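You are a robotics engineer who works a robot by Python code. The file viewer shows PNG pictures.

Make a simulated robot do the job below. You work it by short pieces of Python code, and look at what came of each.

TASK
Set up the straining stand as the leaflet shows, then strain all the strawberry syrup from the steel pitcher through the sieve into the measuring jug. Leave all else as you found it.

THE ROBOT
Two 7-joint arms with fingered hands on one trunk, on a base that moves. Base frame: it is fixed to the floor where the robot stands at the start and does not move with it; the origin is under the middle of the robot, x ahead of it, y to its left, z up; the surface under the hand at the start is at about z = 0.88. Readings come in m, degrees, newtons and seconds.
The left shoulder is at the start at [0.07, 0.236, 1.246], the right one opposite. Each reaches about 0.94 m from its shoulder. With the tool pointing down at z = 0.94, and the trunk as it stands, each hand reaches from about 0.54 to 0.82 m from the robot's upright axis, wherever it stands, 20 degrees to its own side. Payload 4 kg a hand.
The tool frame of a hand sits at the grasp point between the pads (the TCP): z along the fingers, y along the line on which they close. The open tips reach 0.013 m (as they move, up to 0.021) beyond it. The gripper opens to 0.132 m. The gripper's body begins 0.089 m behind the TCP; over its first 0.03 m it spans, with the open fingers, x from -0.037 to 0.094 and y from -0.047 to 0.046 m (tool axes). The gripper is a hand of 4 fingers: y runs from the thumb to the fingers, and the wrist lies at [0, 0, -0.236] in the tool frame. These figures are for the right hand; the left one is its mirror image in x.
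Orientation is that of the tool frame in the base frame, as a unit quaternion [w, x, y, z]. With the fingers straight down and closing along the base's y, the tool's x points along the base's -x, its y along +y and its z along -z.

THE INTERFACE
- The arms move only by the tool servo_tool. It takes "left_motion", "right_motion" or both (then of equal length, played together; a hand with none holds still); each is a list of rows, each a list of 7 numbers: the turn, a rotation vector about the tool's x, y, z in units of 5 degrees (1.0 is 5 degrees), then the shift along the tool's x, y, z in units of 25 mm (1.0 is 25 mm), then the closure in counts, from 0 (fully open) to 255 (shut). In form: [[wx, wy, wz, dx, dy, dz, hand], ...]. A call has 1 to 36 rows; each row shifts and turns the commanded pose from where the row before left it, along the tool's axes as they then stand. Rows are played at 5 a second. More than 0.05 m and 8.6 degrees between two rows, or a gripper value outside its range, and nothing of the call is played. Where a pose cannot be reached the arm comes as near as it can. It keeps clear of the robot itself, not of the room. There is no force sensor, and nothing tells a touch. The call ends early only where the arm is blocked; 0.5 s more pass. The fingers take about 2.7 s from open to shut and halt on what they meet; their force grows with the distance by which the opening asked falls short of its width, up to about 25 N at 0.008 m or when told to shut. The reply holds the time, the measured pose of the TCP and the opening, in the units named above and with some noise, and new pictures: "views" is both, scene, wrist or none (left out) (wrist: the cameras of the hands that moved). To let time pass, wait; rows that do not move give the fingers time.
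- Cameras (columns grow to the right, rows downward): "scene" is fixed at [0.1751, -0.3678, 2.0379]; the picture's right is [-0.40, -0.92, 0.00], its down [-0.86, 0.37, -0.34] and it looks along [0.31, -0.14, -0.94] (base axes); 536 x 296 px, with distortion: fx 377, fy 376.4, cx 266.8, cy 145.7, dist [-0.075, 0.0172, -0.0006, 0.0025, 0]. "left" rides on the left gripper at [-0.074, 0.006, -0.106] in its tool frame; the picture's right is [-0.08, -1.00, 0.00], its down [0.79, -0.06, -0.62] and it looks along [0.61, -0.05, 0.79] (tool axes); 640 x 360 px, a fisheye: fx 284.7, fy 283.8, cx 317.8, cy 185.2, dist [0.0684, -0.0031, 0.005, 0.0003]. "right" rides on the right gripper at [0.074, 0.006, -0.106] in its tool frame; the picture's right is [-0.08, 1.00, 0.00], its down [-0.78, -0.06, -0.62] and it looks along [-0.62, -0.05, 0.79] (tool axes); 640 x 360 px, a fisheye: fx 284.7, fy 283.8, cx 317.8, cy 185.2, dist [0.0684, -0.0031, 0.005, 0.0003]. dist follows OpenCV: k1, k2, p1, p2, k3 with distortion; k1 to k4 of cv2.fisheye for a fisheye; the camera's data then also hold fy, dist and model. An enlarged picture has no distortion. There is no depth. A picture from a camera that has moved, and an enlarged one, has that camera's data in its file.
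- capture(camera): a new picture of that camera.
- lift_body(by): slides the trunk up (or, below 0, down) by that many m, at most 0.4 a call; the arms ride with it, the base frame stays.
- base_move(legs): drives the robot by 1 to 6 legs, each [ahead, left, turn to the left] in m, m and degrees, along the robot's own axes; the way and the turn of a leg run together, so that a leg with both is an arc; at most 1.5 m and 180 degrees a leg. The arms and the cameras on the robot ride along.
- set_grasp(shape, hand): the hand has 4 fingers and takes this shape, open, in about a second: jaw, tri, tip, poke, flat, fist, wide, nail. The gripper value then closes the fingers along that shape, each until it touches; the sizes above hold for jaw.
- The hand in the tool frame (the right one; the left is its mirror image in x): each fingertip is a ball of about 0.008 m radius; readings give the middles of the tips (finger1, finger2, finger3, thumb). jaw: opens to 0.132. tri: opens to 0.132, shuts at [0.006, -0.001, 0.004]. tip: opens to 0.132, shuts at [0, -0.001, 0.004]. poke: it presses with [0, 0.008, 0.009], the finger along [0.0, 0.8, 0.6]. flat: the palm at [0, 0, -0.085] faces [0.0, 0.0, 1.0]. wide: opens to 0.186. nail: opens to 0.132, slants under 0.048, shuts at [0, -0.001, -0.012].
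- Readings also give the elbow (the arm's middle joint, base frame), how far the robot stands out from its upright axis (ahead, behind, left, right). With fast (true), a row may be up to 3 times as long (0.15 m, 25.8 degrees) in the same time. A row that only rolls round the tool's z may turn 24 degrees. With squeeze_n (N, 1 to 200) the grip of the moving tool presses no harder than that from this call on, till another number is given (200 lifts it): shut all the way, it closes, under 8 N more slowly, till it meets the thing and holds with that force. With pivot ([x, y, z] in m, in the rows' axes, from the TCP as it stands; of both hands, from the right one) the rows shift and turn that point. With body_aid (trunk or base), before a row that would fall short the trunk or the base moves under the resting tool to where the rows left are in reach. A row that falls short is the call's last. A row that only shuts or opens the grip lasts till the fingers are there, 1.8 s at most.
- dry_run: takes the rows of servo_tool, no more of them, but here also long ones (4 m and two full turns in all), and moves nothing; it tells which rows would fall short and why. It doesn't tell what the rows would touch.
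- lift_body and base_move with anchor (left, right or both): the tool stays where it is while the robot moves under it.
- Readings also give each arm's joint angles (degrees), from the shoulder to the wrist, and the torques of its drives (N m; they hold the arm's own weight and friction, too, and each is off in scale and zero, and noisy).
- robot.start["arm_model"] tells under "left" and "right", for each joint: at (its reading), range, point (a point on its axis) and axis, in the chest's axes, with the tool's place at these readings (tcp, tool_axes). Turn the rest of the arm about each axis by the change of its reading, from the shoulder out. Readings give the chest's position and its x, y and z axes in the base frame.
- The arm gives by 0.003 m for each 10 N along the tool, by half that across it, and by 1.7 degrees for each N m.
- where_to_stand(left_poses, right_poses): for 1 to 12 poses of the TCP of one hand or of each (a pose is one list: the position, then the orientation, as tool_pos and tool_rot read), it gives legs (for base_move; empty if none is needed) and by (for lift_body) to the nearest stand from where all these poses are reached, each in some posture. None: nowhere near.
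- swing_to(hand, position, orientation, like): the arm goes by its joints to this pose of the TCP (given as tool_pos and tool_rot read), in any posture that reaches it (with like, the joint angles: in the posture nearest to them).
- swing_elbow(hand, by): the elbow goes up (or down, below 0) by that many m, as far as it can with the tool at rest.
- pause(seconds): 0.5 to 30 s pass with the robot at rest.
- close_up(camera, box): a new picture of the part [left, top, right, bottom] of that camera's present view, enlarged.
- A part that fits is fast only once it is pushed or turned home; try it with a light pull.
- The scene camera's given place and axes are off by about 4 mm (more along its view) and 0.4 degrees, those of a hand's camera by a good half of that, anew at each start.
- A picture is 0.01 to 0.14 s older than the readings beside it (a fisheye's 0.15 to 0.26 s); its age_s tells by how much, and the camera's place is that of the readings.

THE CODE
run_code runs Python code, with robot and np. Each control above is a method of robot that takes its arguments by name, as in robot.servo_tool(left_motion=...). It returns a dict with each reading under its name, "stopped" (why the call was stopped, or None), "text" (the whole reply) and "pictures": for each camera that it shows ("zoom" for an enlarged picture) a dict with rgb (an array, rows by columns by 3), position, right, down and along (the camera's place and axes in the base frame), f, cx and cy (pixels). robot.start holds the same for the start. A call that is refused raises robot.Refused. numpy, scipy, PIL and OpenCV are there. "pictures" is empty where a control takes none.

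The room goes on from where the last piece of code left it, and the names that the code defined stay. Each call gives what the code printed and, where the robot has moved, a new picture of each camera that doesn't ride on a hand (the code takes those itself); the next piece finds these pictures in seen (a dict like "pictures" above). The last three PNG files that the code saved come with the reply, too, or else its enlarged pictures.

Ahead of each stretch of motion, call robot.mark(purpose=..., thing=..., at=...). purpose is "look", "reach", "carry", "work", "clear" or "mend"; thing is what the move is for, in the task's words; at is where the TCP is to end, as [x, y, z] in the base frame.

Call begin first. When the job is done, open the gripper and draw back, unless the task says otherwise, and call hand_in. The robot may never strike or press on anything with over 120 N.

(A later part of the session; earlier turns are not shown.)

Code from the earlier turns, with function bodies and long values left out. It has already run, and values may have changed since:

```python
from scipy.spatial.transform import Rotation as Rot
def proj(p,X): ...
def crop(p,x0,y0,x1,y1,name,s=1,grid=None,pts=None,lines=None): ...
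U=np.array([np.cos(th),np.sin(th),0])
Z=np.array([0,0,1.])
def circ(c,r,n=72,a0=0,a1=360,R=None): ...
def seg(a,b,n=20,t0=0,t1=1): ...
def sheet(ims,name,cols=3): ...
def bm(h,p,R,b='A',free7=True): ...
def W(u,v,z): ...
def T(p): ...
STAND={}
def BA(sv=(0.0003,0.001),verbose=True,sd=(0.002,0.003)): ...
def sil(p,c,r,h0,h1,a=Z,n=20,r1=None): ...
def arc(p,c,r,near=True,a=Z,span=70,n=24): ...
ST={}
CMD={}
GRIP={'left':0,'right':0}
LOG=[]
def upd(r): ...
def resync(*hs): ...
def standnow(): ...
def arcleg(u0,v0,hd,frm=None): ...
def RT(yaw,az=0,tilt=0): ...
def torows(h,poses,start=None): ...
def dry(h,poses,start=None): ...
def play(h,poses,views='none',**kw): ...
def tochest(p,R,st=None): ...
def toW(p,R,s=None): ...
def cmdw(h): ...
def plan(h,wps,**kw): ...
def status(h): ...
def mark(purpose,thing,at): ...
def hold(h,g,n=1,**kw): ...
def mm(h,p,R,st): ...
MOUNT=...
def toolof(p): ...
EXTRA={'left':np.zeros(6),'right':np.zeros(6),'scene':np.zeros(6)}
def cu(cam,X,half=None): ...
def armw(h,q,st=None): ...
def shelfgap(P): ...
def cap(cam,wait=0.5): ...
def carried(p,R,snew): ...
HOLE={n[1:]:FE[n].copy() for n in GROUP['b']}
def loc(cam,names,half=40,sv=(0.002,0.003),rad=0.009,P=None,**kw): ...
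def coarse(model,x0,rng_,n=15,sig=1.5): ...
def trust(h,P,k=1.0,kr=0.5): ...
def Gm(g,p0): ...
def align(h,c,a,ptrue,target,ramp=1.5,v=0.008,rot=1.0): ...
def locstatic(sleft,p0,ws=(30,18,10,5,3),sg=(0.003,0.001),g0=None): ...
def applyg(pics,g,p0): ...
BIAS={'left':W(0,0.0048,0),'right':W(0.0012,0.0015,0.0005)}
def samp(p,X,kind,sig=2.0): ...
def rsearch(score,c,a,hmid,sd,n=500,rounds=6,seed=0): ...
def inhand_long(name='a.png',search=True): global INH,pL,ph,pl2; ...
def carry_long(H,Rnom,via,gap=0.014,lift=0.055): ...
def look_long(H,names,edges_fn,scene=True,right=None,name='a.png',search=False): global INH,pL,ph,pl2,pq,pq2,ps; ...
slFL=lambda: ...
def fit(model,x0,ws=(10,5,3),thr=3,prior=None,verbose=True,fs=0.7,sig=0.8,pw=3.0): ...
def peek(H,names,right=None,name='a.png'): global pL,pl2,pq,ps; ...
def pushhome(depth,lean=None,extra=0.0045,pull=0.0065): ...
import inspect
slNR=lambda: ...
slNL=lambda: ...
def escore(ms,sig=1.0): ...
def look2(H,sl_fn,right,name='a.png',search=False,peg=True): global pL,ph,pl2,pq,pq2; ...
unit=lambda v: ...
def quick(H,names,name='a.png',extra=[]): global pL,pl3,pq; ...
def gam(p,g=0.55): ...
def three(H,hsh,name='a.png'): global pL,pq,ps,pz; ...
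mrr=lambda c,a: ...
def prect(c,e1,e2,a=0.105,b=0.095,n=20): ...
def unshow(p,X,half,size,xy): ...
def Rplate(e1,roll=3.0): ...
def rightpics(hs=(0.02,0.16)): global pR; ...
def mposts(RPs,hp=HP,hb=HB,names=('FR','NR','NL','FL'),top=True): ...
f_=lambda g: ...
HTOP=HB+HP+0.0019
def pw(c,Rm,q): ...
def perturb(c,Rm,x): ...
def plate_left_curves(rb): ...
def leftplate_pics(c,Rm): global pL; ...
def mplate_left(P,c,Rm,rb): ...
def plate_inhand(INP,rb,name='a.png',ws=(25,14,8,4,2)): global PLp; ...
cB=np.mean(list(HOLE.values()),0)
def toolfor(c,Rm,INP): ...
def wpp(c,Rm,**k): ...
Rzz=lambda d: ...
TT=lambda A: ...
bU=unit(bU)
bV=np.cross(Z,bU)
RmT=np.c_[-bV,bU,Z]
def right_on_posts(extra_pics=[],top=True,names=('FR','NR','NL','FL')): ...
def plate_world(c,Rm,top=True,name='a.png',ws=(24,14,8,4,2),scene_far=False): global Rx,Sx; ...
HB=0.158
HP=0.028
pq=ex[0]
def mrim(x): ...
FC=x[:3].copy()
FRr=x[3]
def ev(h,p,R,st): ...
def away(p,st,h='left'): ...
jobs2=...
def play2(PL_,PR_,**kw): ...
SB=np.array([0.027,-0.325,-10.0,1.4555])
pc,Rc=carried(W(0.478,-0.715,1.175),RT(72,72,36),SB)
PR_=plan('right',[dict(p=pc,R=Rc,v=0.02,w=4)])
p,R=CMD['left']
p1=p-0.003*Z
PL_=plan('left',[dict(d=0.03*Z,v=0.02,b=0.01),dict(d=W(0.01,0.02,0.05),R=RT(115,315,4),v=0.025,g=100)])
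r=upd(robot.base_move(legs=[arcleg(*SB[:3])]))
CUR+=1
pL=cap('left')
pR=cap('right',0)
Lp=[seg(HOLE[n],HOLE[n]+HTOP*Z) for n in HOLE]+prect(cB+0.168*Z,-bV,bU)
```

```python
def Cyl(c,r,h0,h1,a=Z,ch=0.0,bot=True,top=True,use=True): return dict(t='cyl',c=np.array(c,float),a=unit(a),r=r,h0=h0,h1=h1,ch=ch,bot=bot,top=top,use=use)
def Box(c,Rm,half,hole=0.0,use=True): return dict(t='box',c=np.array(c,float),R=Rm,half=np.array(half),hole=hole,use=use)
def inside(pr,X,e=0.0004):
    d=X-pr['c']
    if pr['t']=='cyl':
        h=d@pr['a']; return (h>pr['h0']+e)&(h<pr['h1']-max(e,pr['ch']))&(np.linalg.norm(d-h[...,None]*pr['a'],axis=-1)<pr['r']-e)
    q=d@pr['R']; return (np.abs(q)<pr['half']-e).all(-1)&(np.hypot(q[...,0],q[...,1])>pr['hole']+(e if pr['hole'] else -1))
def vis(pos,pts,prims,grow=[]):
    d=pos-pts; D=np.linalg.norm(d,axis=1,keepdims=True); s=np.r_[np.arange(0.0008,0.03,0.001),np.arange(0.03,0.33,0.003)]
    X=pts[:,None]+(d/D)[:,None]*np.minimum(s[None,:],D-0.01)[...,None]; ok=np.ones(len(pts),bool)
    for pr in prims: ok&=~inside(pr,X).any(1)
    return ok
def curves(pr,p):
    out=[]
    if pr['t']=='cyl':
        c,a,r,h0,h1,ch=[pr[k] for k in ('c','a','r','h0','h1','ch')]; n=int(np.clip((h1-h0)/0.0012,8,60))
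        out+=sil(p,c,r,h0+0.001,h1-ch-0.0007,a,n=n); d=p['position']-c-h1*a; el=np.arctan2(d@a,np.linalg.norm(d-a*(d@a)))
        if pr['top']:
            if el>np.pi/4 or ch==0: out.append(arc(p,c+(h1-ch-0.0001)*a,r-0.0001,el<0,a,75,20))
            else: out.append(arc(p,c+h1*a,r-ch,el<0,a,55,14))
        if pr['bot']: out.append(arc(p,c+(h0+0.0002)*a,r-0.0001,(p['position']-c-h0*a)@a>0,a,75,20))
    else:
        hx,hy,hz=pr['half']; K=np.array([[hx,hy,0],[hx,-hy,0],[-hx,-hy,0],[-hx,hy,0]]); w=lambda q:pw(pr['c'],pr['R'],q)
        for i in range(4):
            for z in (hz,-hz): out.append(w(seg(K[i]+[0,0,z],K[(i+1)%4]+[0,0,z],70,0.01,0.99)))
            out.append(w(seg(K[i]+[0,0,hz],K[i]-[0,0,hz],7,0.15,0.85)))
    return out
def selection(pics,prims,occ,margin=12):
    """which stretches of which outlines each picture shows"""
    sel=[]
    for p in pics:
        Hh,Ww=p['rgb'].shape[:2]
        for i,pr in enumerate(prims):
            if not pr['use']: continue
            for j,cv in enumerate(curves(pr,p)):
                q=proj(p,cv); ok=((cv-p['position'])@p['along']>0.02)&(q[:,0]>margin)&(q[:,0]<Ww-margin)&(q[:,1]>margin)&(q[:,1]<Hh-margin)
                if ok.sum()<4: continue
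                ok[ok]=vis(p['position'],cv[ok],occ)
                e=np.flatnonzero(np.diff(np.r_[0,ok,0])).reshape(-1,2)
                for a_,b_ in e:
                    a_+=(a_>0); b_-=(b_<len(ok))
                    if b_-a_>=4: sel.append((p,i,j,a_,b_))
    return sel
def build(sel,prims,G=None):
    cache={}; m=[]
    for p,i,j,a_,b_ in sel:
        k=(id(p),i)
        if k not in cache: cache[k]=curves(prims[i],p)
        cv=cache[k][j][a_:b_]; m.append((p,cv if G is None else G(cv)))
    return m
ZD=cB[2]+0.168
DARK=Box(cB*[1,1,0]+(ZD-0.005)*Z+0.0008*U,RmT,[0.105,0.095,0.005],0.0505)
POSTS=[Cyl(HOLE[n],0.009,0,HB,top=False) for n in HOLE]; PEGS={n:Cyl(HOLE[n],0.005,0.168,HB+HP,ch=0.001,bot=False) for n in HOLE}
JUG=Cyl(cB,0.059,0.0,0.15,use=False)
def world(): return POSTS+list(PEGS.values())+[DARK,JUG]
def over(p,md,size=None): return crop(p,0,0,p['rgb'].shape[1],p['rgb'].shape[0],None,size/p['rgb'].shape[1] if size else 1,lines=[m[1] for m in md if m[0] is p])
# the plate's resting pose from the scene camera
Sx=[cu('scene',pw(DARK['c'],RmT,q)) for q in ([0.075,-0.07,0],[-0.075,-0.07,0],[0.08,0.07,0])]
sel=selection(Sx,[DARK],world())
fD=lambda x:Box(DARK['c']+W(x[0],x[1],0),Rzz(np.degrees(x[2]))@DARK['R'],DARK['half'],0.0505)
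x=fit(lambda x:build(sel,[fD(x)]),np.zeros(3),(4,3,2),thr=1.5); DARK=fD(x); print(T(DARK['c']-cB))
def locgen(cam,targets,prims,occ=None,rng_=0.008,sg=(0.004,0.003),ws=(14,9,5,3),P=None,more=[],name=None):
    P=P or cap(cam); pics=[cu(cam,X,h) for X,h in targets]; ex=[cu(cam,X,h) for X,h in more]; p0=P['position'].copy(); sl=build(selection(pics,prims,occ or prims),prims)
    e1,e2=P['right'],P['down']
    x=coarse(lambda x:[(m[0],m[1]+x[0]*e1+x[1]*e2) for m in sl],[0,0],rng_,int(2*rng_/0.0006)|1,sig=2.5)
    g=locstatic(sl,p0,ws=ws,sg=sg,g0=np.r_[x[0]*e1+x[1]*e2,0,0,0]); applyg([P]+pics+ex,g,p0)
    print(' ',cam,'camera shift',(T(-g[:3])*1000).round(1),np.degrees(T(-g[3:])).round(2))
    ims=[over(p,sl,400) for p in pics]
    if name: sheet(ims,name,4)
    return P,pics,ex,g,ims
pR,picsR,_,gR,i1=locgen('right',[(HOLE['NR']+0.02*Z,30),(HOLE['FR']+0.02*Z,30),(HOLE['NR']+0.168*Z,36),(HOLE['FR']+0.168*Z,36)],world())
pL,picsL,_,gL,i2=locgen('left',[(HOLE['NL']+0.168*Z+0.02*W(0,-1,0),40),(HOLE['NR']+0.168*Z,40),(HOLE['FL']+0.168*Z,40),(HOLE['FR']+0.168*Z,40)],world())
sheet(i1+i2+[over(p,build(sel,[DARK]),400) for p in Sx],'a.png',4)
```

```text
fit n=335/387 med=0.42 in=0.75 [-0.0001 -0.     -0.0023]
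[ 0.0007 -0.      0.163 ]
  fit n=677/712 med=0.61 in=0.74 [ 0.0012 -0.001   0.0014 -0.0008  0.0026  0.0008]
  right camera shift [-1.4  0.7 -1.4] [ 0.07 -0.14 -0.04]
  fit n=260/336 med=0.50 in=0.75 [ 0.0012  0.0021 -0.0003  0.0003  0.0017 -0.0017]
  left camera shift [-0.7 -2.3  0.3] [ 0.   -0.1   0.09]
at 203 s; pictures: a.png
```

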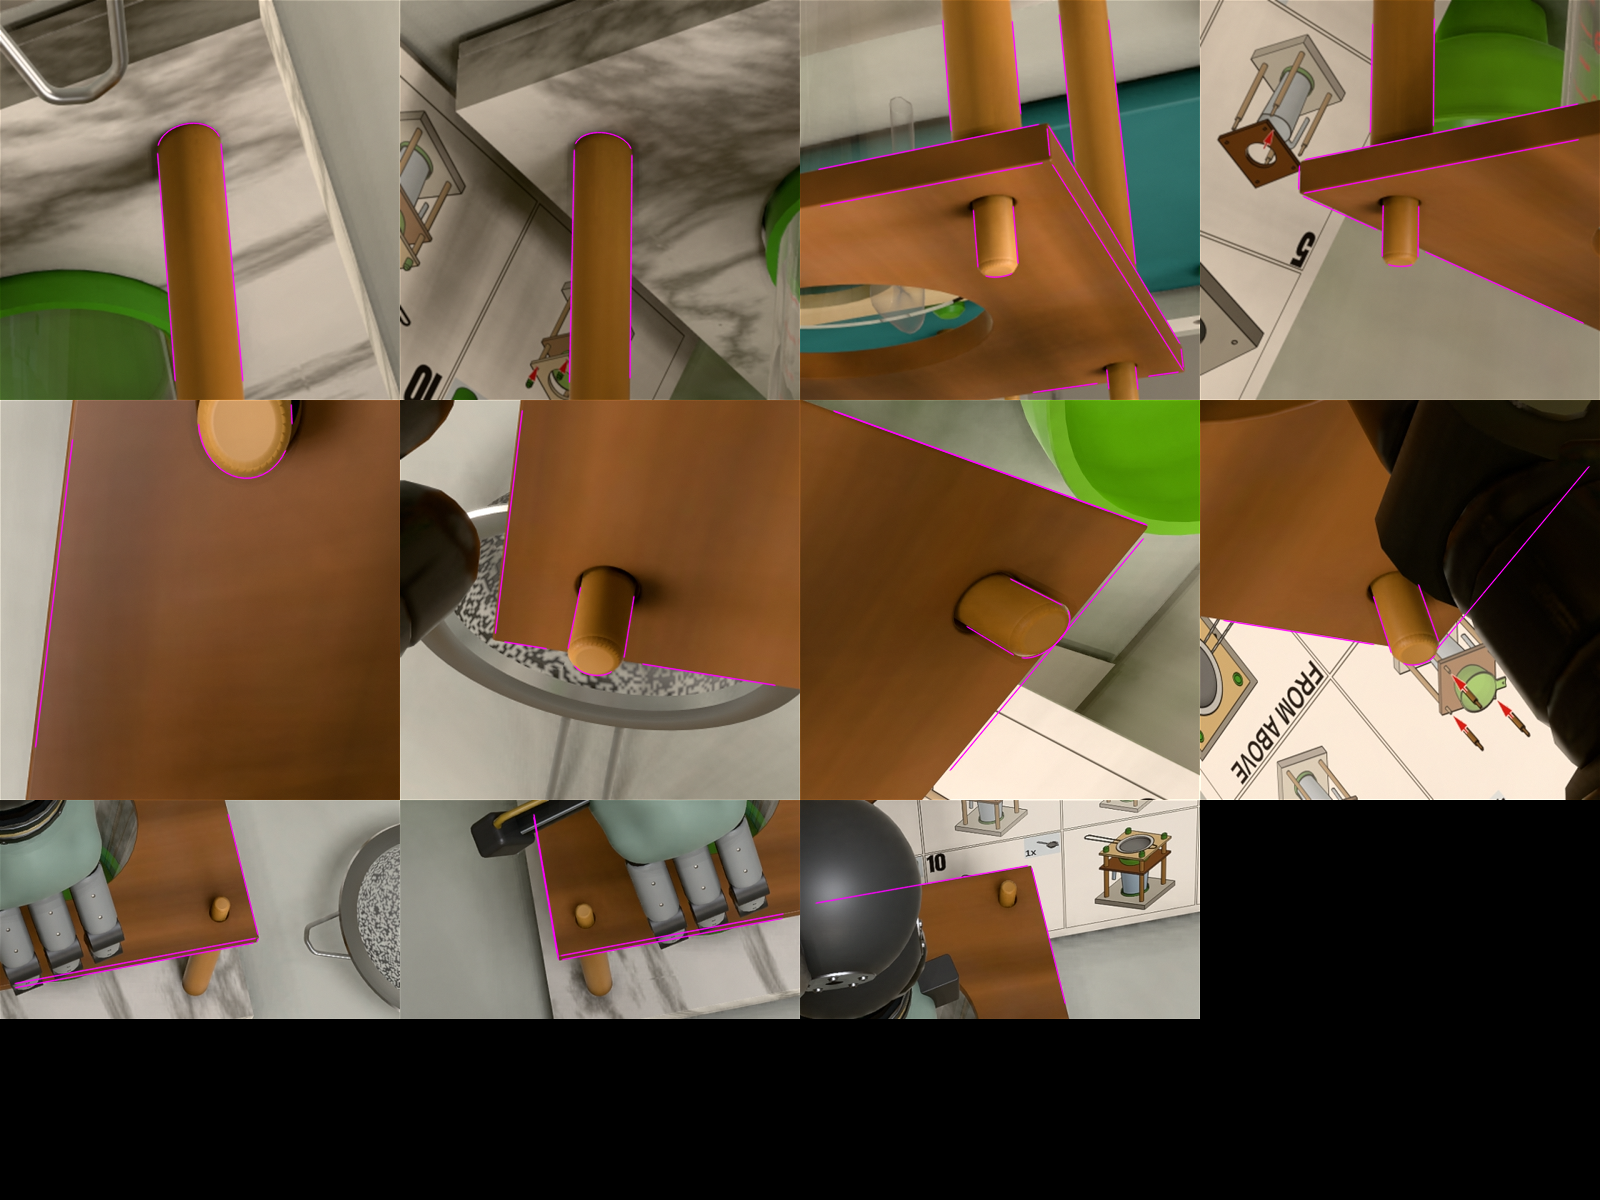

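```python
Wd=world(); selR=selection(picsR,Wd,Wd); selL=selection(picsL[:3],Wd,Wd); selS=selection(Sx,Wd,Wd)
pR0,pL0=pR['position'].copy(),pL['position'].copy(); D0=DARK
def mj(x):
    D=Box(D0['c']+W(x[0],x[1],0),Rzz(np.degrees(x[2]))@D0['R'],D0['half'],0.0505); Wn=Wd[:8]+[D,JUG]
    return build(selR,Wn,Gm(x[3:9],pR0))+build(selL,Wn,Gm(x[9:15],pL0))+build(selS,Wn,lambda q:q+W(x[15],x[16],0))
x=fit(mj,np.zeros(17),(8,5,3,2),thr=1.5,prior=lambda x:np.r_[x[3:6]/0.003,x[6:9]/0.003,x[9:12]/0.003,x[12:15]/0.003,x[15:]/0.001])
DARK=Box(D0['c']+W(x[0],x[1],0),Rzz(np.degrees(x[2]))@D0['R'],D0['half'],0.0505); SBIAS=W(x[15],x[16],0)
print(T(DARK['c']-cB),np.degrees(np.arctan2(*T(DARK['R'][:,1])[[1,0]])),'scene bias',T(SBIAS))
md=mj(x); sheet([over(p,md,400) for p in picsR+picsL[:3]+Sx],'a.png',4)
print('right total',T(-gR[:3]-x[3:6]),'left total',T(-gL[:3]-x[9:12]))
```

```text
fit n=1466/1653 med=0.43 in=0.81 [-0.0004 -0.0002 -0.0004  0.0003 -0.      0.      0.0006  0.0005  0.0002  0.0002 -0.0001  0.0003  0.0012  0.002   0.0006  0.0002  0.0002]
[ 0.0003 -0.0002  0.163 ] 0.005865920323110053 scene bias [0.0002 0.0002 0.    ]
right total [-0.0017  0.0007 -0.0014] left total [-0.001  -0.0023  0.0001]
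at 203 s; pictures: a.png
```

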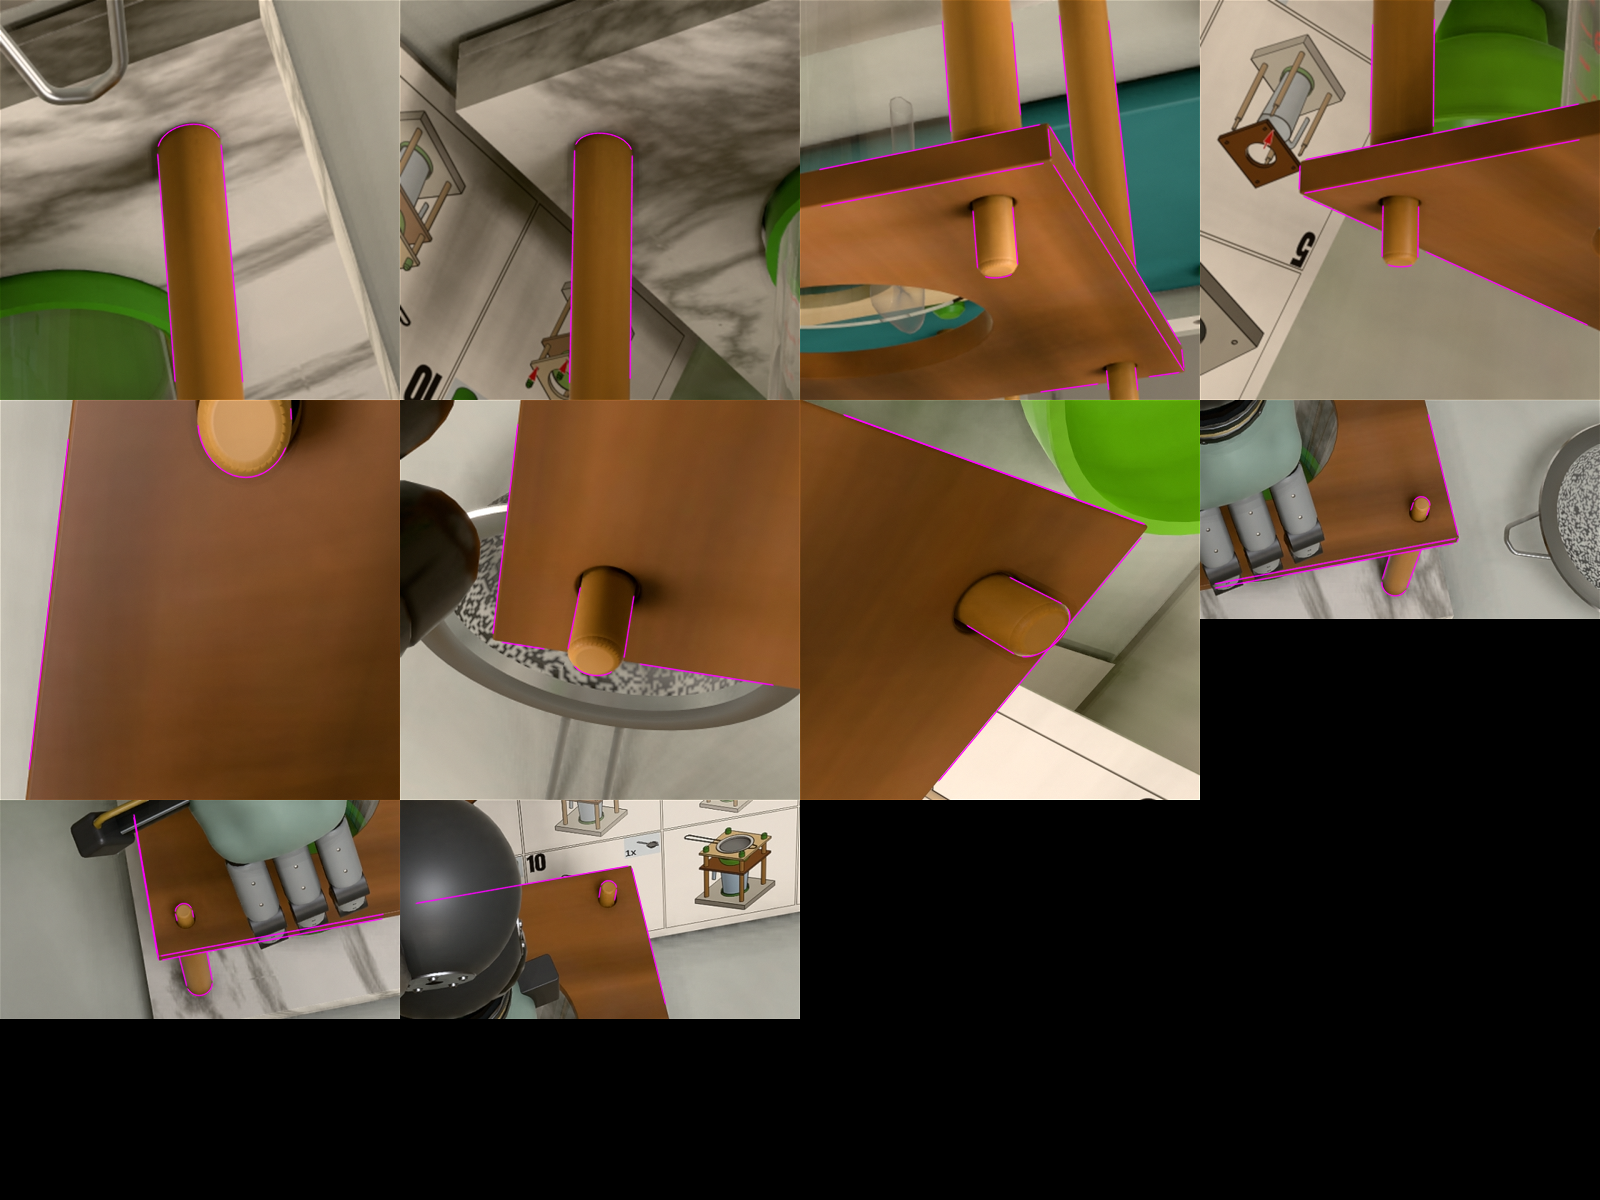

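```python
print(type(LOG),len(LOG),type(LOG[0]))
seen_=set()
for l in LOG:
    try:
        for h in ('left','right'):
            o=l[h+'_opening']
            if o>0.10 and (h,round(o,2)) not in seen_: seen_.add((h,round(o,2))); print(h,o,l[h+'_fingertips'])
    except Exception as e: print(e,l.keys() if hasattr(l,'keys') else l); break
st=standnow()
for yaw,az,tl in ((150,330,12),(150,330,15),(155,335,14),(160,340,14),(165,345,13)):
    R=RT(yaw,az,tl); print(yaw,tl,ev('left',FC-0.008*Z,R,st),ev('left',FC+0.04*Z,R,st),ev('left',W(0.74,-0.2,1.10),R,st),'put',ev('left',cB*[1,1,0]+1.11*Z,Rzz(90)@R,st),ev('left',cB*[1,1,0]+1.20*Z,Rzz(90)@R,st))
```

```text
<class 'list'> 93 <class 'dict'>
left 0.1318 [[-0.0228, 0.0746, 0.0054], [-0.0002, 0.0738, 0.005], [0.0231, 0.0739, 0.0051], [0.0002, -0.0756, 0.0039]]
right 0.1317 [[0.0233, 0.0746, 0.0048], [0.0007, 0.0746, 0.0052], [-0.0228, 0.0742, 0.0053], [0.0002, -0.075, 0.004]]
right 0.1845 [[0.0232, 0.101, -0.0116], [0.0003, 0.1007, -0.012], [-0.0232, 0.1002, -0.012], [-0.0007, -0.1008, -0.0152]]
right 0.1472 [[0.0225, 0.0793, 0.0016], [0.0006, 0.0804, 0.002], [-0.0229, 0.08, 0.0027], [0.0, -0.0808, 0.0003]]
right 0.1104 [[0.0231, 0.0568, 0.0055], [0.0002, 0.0645, 0.0056], [-0.0228, 0.0594, 0.0059], [0.0, -0.07, 0.0042]]
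right 0.1857 [[0.023, 0.1019, -0.013], [-0.0004, 0.1006, -0.0117], [-0.0223, 0.1019, -0.013], [0.0002, -0.102, -0.0159]]
150 12 16/159/  18 25/119/  15 26/ 45/  24 put 17/124/ 149 17/ 83/ 149
150 15 23/158/  17 31/123/  14 27/ 49/  24 put 15/134/ 150 15/ 90/ 149
155 14 22/158/  21 29/121/  20 27/ 48/  30 put 15/128/ 153 15/ 84/ 153
160 14 22/158/  27 29/121/  24 25/ 48/  36 put 14/123/ 156 14/ 80/ 156
165 13 20/158/  33 27/120/  30 25/ 46/  41 put 12/117/ 159 12/ 75/ 159
at 203 s; pictures: none, as the robot has not moved
```

```python
def Rroll(yaw,roll): return RT(yaw,0,0)@Rot.from_rotvec([np.radians(roll),0,0]).as_matrix()
print(T(Rroll(60,2)[:,1]))
E=lambda az:W(np.cos(np.radians(az)),np.sin(np.radians(az)),0)
for az in (120,135,150,165,180):
    R=Rroll(az-90,2); g_=FC+0.066*E(az)-0.008*Z; pz_=cB*[1,1,0]+0.066*E(az+90)+1.112*Z
    print(az,ev('left',g_,R,st),ev('left',g_+0.05*Z,R,st),ev('left',g_+W(-0.04,0.03,0.16),R,st),ev('left',W(0.60,-0.25,1.2),Rzz(40)@R,st),'put',ev('left',pz_+0.09*Z,Rzz(90)@R,st),ev('left',pz_,Rzz(90)@R,st))
```

```text
[-0.8655  0.4997 -0.0349]
120 10/159/-106 19/113/-110 19/ 26/-101 18/ 60/ -31 put 24/115/  39 23/147/  38
135 19/151/ -92 23/111/ -92 19/ 27/ -83 19/ 61/ -16 put 21/104/  51 21/138/  50
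150 24/150/ -77 23/110/ -73 18/ 29/ -65 19/ 61/  -1 put 19/ 90/  63 19/125/  60
165 25/150/ -59 23/112/ -56 19/ 32/ -47 19/ 60/  14 put 17/ 75/  74 17/111/  71
180 24/151/ -43 22/113/ -40 19/ 34/ -29 18/ 59/  29 put 15/ 59/  83 15/ 97/  81
at 203 s; pictures: none, as the robot has not moved
```

```python
AZ=145; Rg=Rroll(AZ-90,2); wall=FC+0.0655*E(AZ)-0.012*Z
gp=wall-Rg@np.array([0,-0.001,0.004])
def check(h,P_,step=2):
    st=standnow(); out=[]
    for q in P_[::step]+[P_[-1]]:
        p,R=toW(q[0],q[1]); m,qq=bm(h,*tochest(p,R,st),'A',free7=False); out.append((int(m),int(1000*shelfgap(armw(h,qq,st)[2])) if qq is not None else None))
    print(out)
P_=plan('left',[dict(p=W(0.60,-0.22,1.135),R=Rroll(80,1),g=150,b=0.06),dict(p=gp+W(-0.012,0.004,0.085),R=Rg,g=178,b=0.04),dict(p=gp+0.034*Z,v=0.022)])
check('left',P_); r=dry('left',P_)
mark('reach','funnel',gp)
if 'every row' in r['text']:
    play('left',P_)
    pL=cap('left'); crop(pL,0,0,640,360,'b.png',2,lines=[circ(FC,FRr),circ(FC,FRr-0.0035)]+Lp)
```

```text
[(23, 123), (21, 96), (21, 71), (20, 61), (21, 86), (23, 109), (24, 122), (24, 122)]
every row is in reach
left t=206.1 T [ 0.7343 -0.1871  0.9878] err mm [ 1.  -1.7  0.8] deg [0.15 0.02 0.34] open 0.0405 q [88.6, 20.8, -126.3, 52.7, -56.4, 19.6, -75.7] chest z 1.4537 stopped None
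at 206 s; pictures: scene, b.png
```

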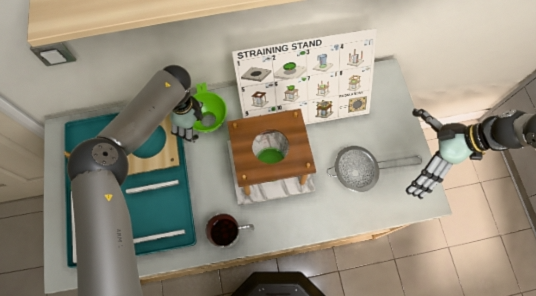

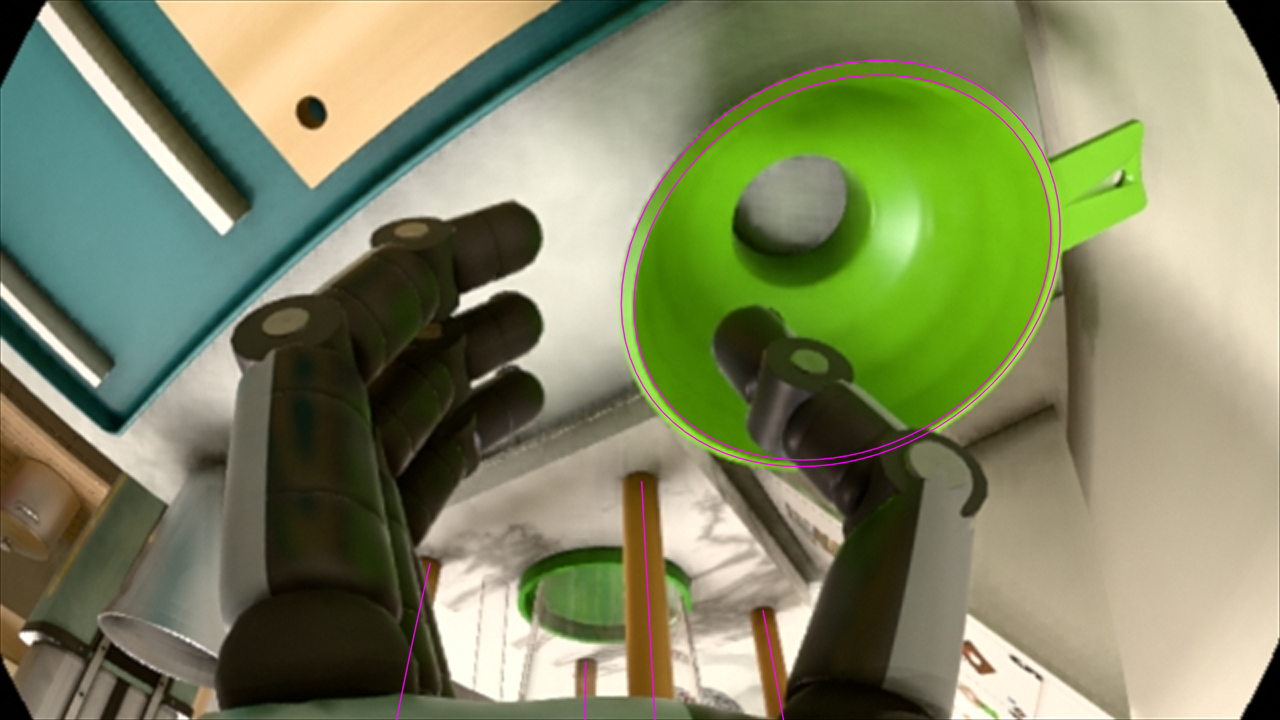

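```python
def frame(a,t):
    a=unit(a); t=unit(t-a*(t@a)); return np.c_[t,np.cross(a,t),a]
def funnel_pics(c,Rf):
    global pL
    pL=cap('left'); return [cu('left',c,150),cu('left',c-0.07*Rf[:,2],60),cu('left',c+0.088*Rf[:,0],50)]
FD=dict(r=FRr,rs=0.0245,hs=0.081)
def mfunnel(P,c,Rf,D=FD):
    w=lambda q:pw(c,Rf,q)
    return [(P[0],w(circ([0,0,0],D['r'],60,15,120)),'g'),(P[0],w(circ([0,0,0],D['r'],30,-65,-15)),'g'),(P[1],w(circ([0,0,-D['hs']],D['rs'],30,-190,-30)),'g'),(P[2],w(seg([0.072,0.0158,0],[0.099,0.015,0],12)),'g'),(P[2],w(seg([0.072,-0.0158,0],[0.099,-0.015,0],12)),'g')]
PF=funnel_pics(FC,frame(Z,U))
ff=lambda x:mfunnel(PF,FC+x[:3],frame(Z,Rzz(np.degrees(x[3]))@U),dict(r=x[4],rs=x[5],hs=x[6]))
x=fit(ff,[0,0,0,0,FRr,0.0245,0.081],(20,10,5,3),thr=1.5,prior=lambda x:np.r_[x[:3]/0.002,(x[4]-FRr)/0.0005,(x[6]-0.081)/0.001])
md=ff(x); sheet([over(p,md,500) for p in PF],'a.png',3); print(T(x[:3]))
FD=dict(r=x[4],rs=x[5],hs=x[6]); FCl=FC+x[:3]; Rf0=frame(Z,Rzz(np.degrees(x[3]))@U)
pt,Rt=toolof(pL); print(T(pt-gp),T(pt-cmdw('left')[0]))
```

```text
fit n=130/144 med=0.35 in=0.98 [-0.0005  0.      0.0019  0.0347  0.0692  0.0252  0.081 ]
[-0.0005 -0.0001  0.0019]
[0.0001 0.0021 0.0355] [0.0001 0.0021 0.0015]
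at 206 s; pictures: a.png
```

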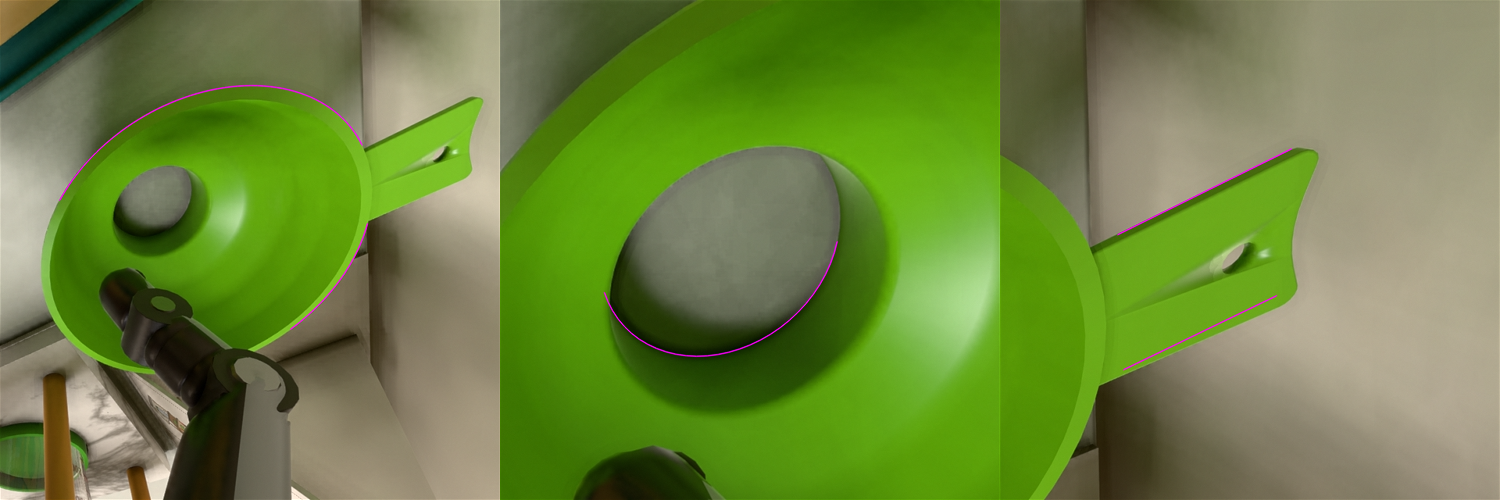

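```python
def mfunnel(P,c,Rf,D=FD):
    w=lambda q:pw(c,Rf,q)
    return [(P[0],w(circ([0,0,0],D['r'],60,15,120)),'g'),(P[0],w(circ([0,0,0],D['r'],30,-55,-17)),'g'),(P[1],w(circ([0,0,-D['hs']],D['rs'],30,-170,-30)),'g'),(P[2],w(seg([0.072,0.0158,-0.0035],[0.099,0.015,-0.0035],12)),'g'),(P[2],w(seg([0.072,-0.0158,0],[0.099,-0.015,0],12)),'g')]
def funnel_inhand(INF,name='a.png',ws=(40,25,14,8,4,2)):
    global PF
    pt,Rt=toolof(cap('left')); c,Rf=pt+Rt@INF[0],Rt@INF[1]; PF=funnel_pics(c,Rf); pt,Rt=toolof(pL); c,Rf=pt+Rt@INF[0],Rt@INF[1]; piv=pt+Rt@[0,0,0.004]
    def pose_(x): Rr=Rot.from_rotvec(x[3:6]).as_matrix(); return piv+x[:3]+Rr@(c-piv),Rr@Rf
    x=fit(lambda x:mfunnel(PF,*pose_(x)),np.zeros(6),ws,thr=1.5,prior=lambda x:np.r_[x[:3]/0.002,x[3:]/0.1])
    c,Rf=pose_(x); md=mfunnel(PF,c,Rf)
    print('moved in hand',(Rt.T@x[:3]*1000).round(1),np.degrees(Rt.T@x[3:]).round(2),'axis lean',np.degrees(T(Rf[:,2])[:2]).round(2),'tab',np.degrees(np.arctan2(*T(Rf[:,0])[[1,0]])).round(2),T(c))
    if name: sheet([over(p,md,500) for p in PF],name,3)
    return (Rt.T@(c-pt),Rt.T@Rf),c,Rf
d=W(-0.0006,-0.0022,-0.0336); ptg=pt+d
P_=plan('left',[dict(d=d*[1,1,0.3],v=0.012,b=0.005),dict(d=d*[0,0,0.7],v=0.012,g=190)]); p,R=P_[-1][:2]
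play('left',P_+[(p,R,232),(p,R,255)],squeeze_n=18); hold('left',255,3); print(ST['left_fingertips'])
mark('carry','funnel',cB*[1,1,0]+0.066*E(AZ+90)+1.112*Z)
play('left',plan('left',[dict(d=0.022*Z,v=0.009)])); print(ST['left_fingertips'])
INF=(Rt.T@(FCl-ptg),Rt.T@frame(Z,U)); INF,c,Rf=funnel_inhand(INF); crop(pL,0,0,640,360,'b.png',1.6)
```

```text
left t=209.7 T [ 0.7327 -0.1904  0.9539] err mm [ 0.1 -2.8  0.5] deg [0.15 0.02 0.34] open 0.0001 q [84.3, 18.1, -127.2, 47.1, -53.8, 20.3, -76.4] chest z 1.4536 stopped None
left t=210.5 T [ 0.7326 -0.1905  0.9538] err mm [-0.1 -3.   0.4] deg [0.15 0.02 0.34] open 0.0001 q [84.3, 18.1, -127.2, 47.1, -53.8, 20.3, -76.4] chest z 1.4537 stopped None
[[-0.0225, 0.0051, 0.0045], [-0.0006, 0.0074, 0.0046], [0.0233, 0.0051, 0.0037], [0.0006, -0.0075, 0.002]]
left t=211.9 T [ 0.7327 -0.1904  0.9757] err mm [ 0.1 -2.8  0.3] deg [0.15 0.02 0.34] open 0.0001 q [87.1, 19.8, -126.3, 51.0, -55.7, 19.5, -75.9] chest z 1.4537 stopped None
[[-0.0225, 0.0051, 0.0045], [-0.0006, 0.0067, 0.0053], [0.0233, 0.0051, 0.0037], [0.0, -0.0082, 0.0024]]
  fit n=133/144 med=0.41 in=0.91 [-0.0047  0.005   0.0017  0.0488  0.0432 -0.0357]
moved in hand [ 0.1  6.8 -1.9] [-3.73 -0.03  2.05] axis lean [ 3.02 -2.34] tab -1.95 [ 0.78   -0.2233  0.9807]
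at 212 s; pictures: scene, a.png, b.png
```

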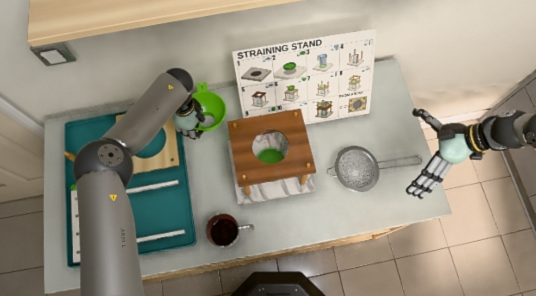

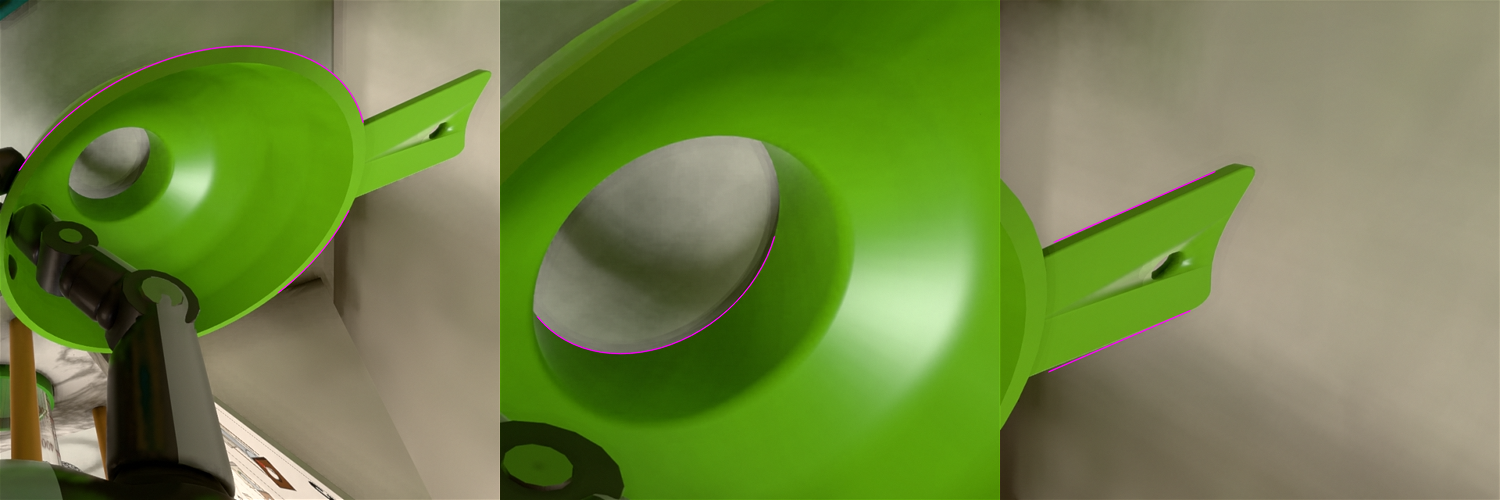

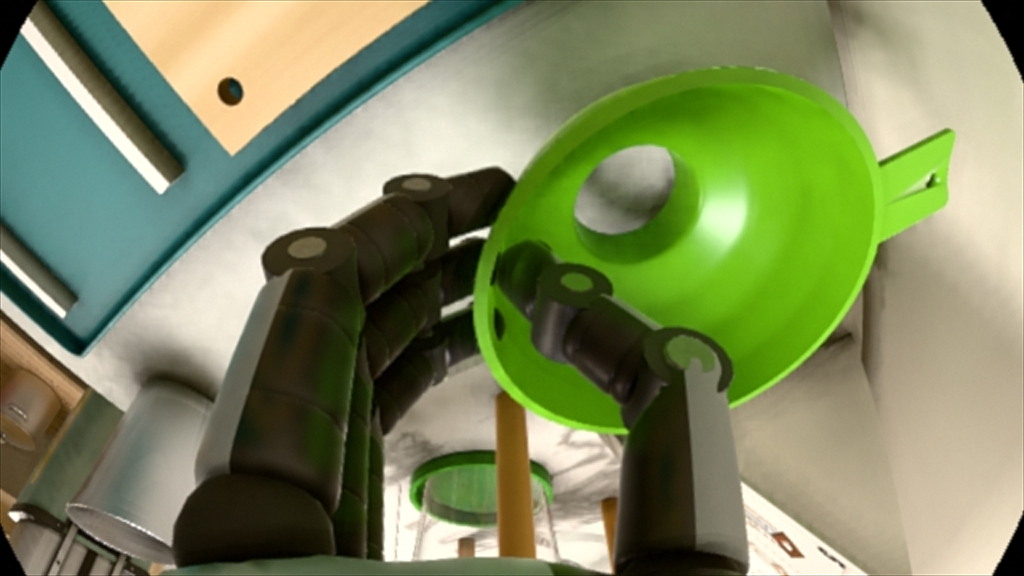

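```python
def wpf(c,yawd,**k): p,R=toolfor(c,frame(Z,Rzz(yawd)@U),INF); return dict(p=p,R=R,**k)
cH=DARK['c']*[1,1,0]
wp=[wpf(W(0.765,-0.205,1.035),0,b=0.04,v=0.03),wpf(W(0.64,-0.185,1.165),22,b=0.06,v=0.032,w=6),wpf(W(0.60,-0.27,1.205),55,b=0.05,v=0.032,w=6.5),wpf(cH+1.20*Z,90,b=0.025,v=0.03,w=6.5),wpf(cH+1.138*Z,90,v=0.02)]
P_=plan('left',wp); check('left',P_); ok=True
for q in P_:
    p,R=toW(q[0],q[1]); c=T(p+R@INF[0])
    if c[1]-0.075<-0.285 and c[2]-0.083<1.10 and np.hypot(c[0]-0.592,c[1]+0.395)>0.02 and c[0]<0.76:
        dmin=min(np.hypot(*(c-T(HOLE[n]))[:2]) for n in HOLE); print('near',c,round(dmin,3))
r=dry('left',P_)
```

```text
[(24, 124), (25, 102), (23, 75), (21, 72), (17, 93), (18, 113), (21, 121), (22, 119), (22, 113), (19, 109), (18, 128), (17, 132), (17, 132)]
near [ 0.6303 -0.2127  1.1769] 0.104
every row is in reach
at 212 s; pictures: scene
```

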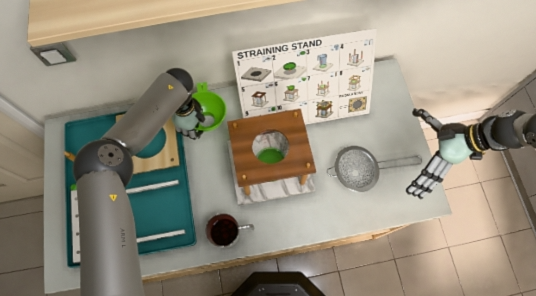

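```python
play('left',P_)
INF,c,Rf=funnel_inhand(INF,name=None,ws=(20,12,8,4,2))
def funnel_world(c,Rf,name='a.png',ws=(30,18,10,5,3)):
    global pR,pq,Sx
    pR,picsR,ex,gR,i1=locgen('right',[(HOLE['NR']+0.02*Z,30),(HOLE['NR']+0.168*Z,36),(HOLE['FR']+0.168*Z,36)],world(),rng_=0.004,more=[(c-0.02*Z,62)]); pq=ex[0]
    Sx=[cu('scene',c+0.04*U),cu('scene',c-0.04*U)]
    def model(c,Rf):
        a=Rf[:,2]; return [(Sx[0],arc(Sx[0],c,FD['r'],False,a,80,60),'g'),(Sx[1],arc(Sx[1],c-0.001*a,FD['r'],True,a,85,60),'g'),(pq,arc(pq,c,FD['r'],False,a,88,80),'g')]
    x=fit(lambda x:model(*perturb(c,Rf,x)),np.zeros(6),ws,thr=1.5,prior=lambda x:np.r_[x[:3]/0.004,x[3:]/0.03]); c,Rf=perturb(c,Rf,x); md=model(c,Rf)
    print('rim centre - hole',(T(c-cH-ZD*Z)*1000).round(1),'lean',np.degrees(T(Rf[:,2])[:2]).round(2))
    sheet([over(pq,md+[(pq,circ(cH+ZD*Z,0.0505))],800),np.vstack([over(p,md,720) for p in Sx])],name,2); return c,Rf
cw,Rw=funnel_world(c,Rf); crop(pL,0,0,640,360,'b.png',1.6)
```

```text
left t=217.1 T [ 0.5563 -0.4492  1.1286] err mm [-1.8 -4.6 -0.1] deg [-0.13 -0.18  0.11] open 0.0001 q [108.1, -2.3, -118.4, 81.9, -68.3, 18.6, 60.7] chest z 1.4513 stopped None
  fit n=125/144 med=0.15 in=0.94 [ 0.0001  0.     -0.0002 -0.0415  0.0569  0.0144]
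moved in hand [ 0.  -0.1  0.2] [-3.98 -0.71 -0.79] axis lean [2.47 3.17] tab 90.95 [ 0.592  -0.3925  1.1331]
  fit n=592/635 med=0.56 in=0.70 [ 0.0014 -0.0007  0.0008  0.0001  0.0035  0.0003]
  right camera shift [-1.6  0.4 -0.8] [ 0.04 -0.2  -0.01]
  fit n=92/200 med=0.33 in=0.92 [-0.0006 -0.0009 -0.0007 -0.0054 -0.0027  0.0004]
rim centre - hole [-1.2  2.1 56.9] lean [2.25 3.44]
at 217 s; pictures: scene, a.png, b.png
```

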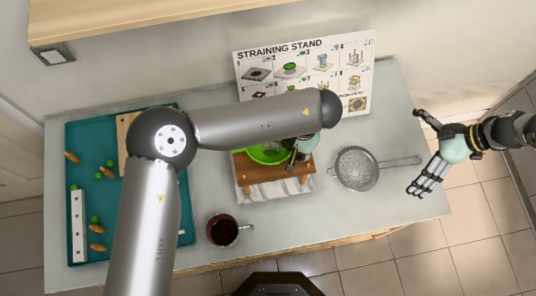

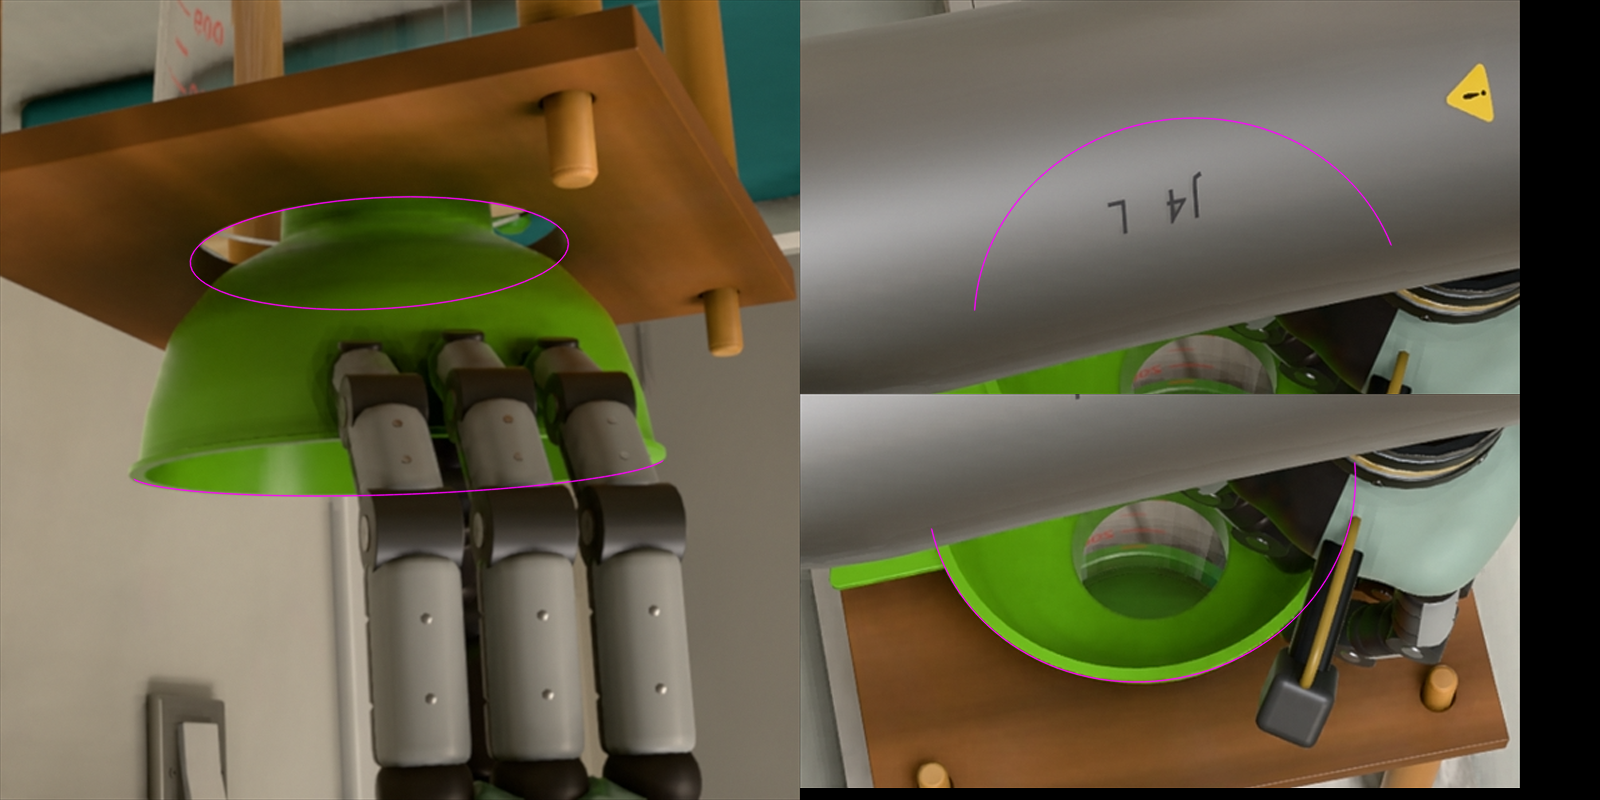

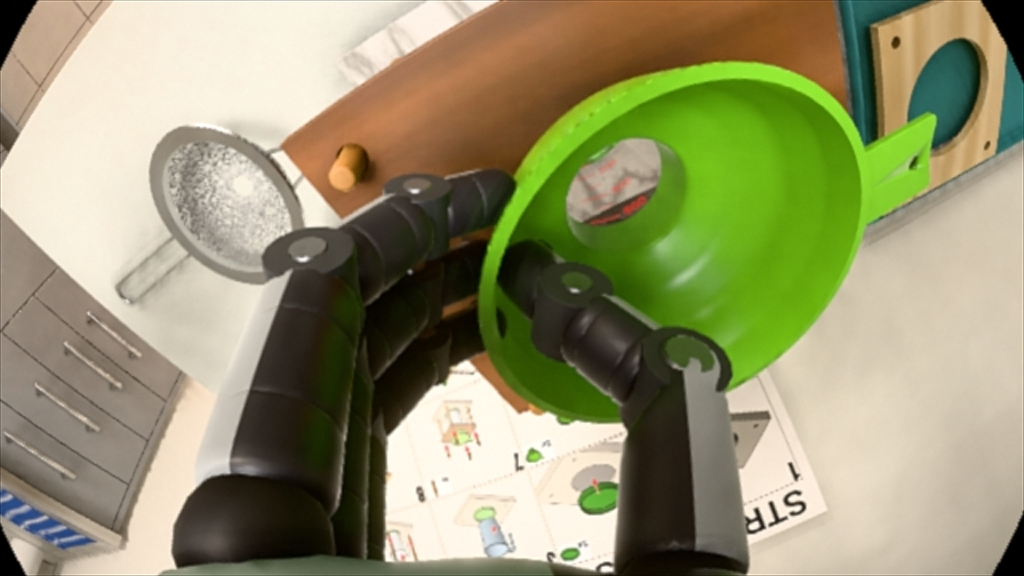

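```python
pt,Rt=toolof(pL); pt=pt+(cw-c)
a=unit(Rw[:,2]+Rf[:,2]); w_=align('left',cw,a,pt,cH+(ZD+0.047)*Z,v=0.005); w_['w']=1.5
play('left',plan('left',[w_]))
INF,c,Rf=funnel_inhand(INF,name=None,ws=(20,12,8,4,2)); cw,Rw=funnel_world(c,Rf)
```

```text
left t=218.6 T [ 0.5589 -0.4482  1.1136] err mm [-0.6 -1.9 -0.8] deg [ 0.26 -0.   -0.1 ] open 0.0001 q [106.9, -6.6, -120.5, 78.8, -70.0, 17.5, 61.1] chest z 1.4513 stopped None
  fit n=131/144 med=0.16 in=0.95 [ 0.0001  0.0001 -0.0001 -0.0045 -0.0018  0.001 ]
moved in hand [-0.  -0.1  0.2] [-0.11  0.24 -0.1 ] axis lean [ 0.08 -0.29] tab 90.96 [ 0.5939 -0.3942  1.1228]
  fit n=592/635 med=0.56 in=0.72 [ 0.0014 -0.0012  0.0008  0.0002  0.0036  0.0002]
  right camera shift [-1.6  0.9 -0.8] [ 0.03 -0.2  -0.01]
  fit n=79/200 med=0.21 in=1.00 [-0.0009  0.0003 -0.0005 -0.0101 -0.0025 -0.    ]
rim centre - hole [ 0.3  1.5 46.8] lean [-0.18  0.25]
at 219 s; pictures: scene, a.png
```

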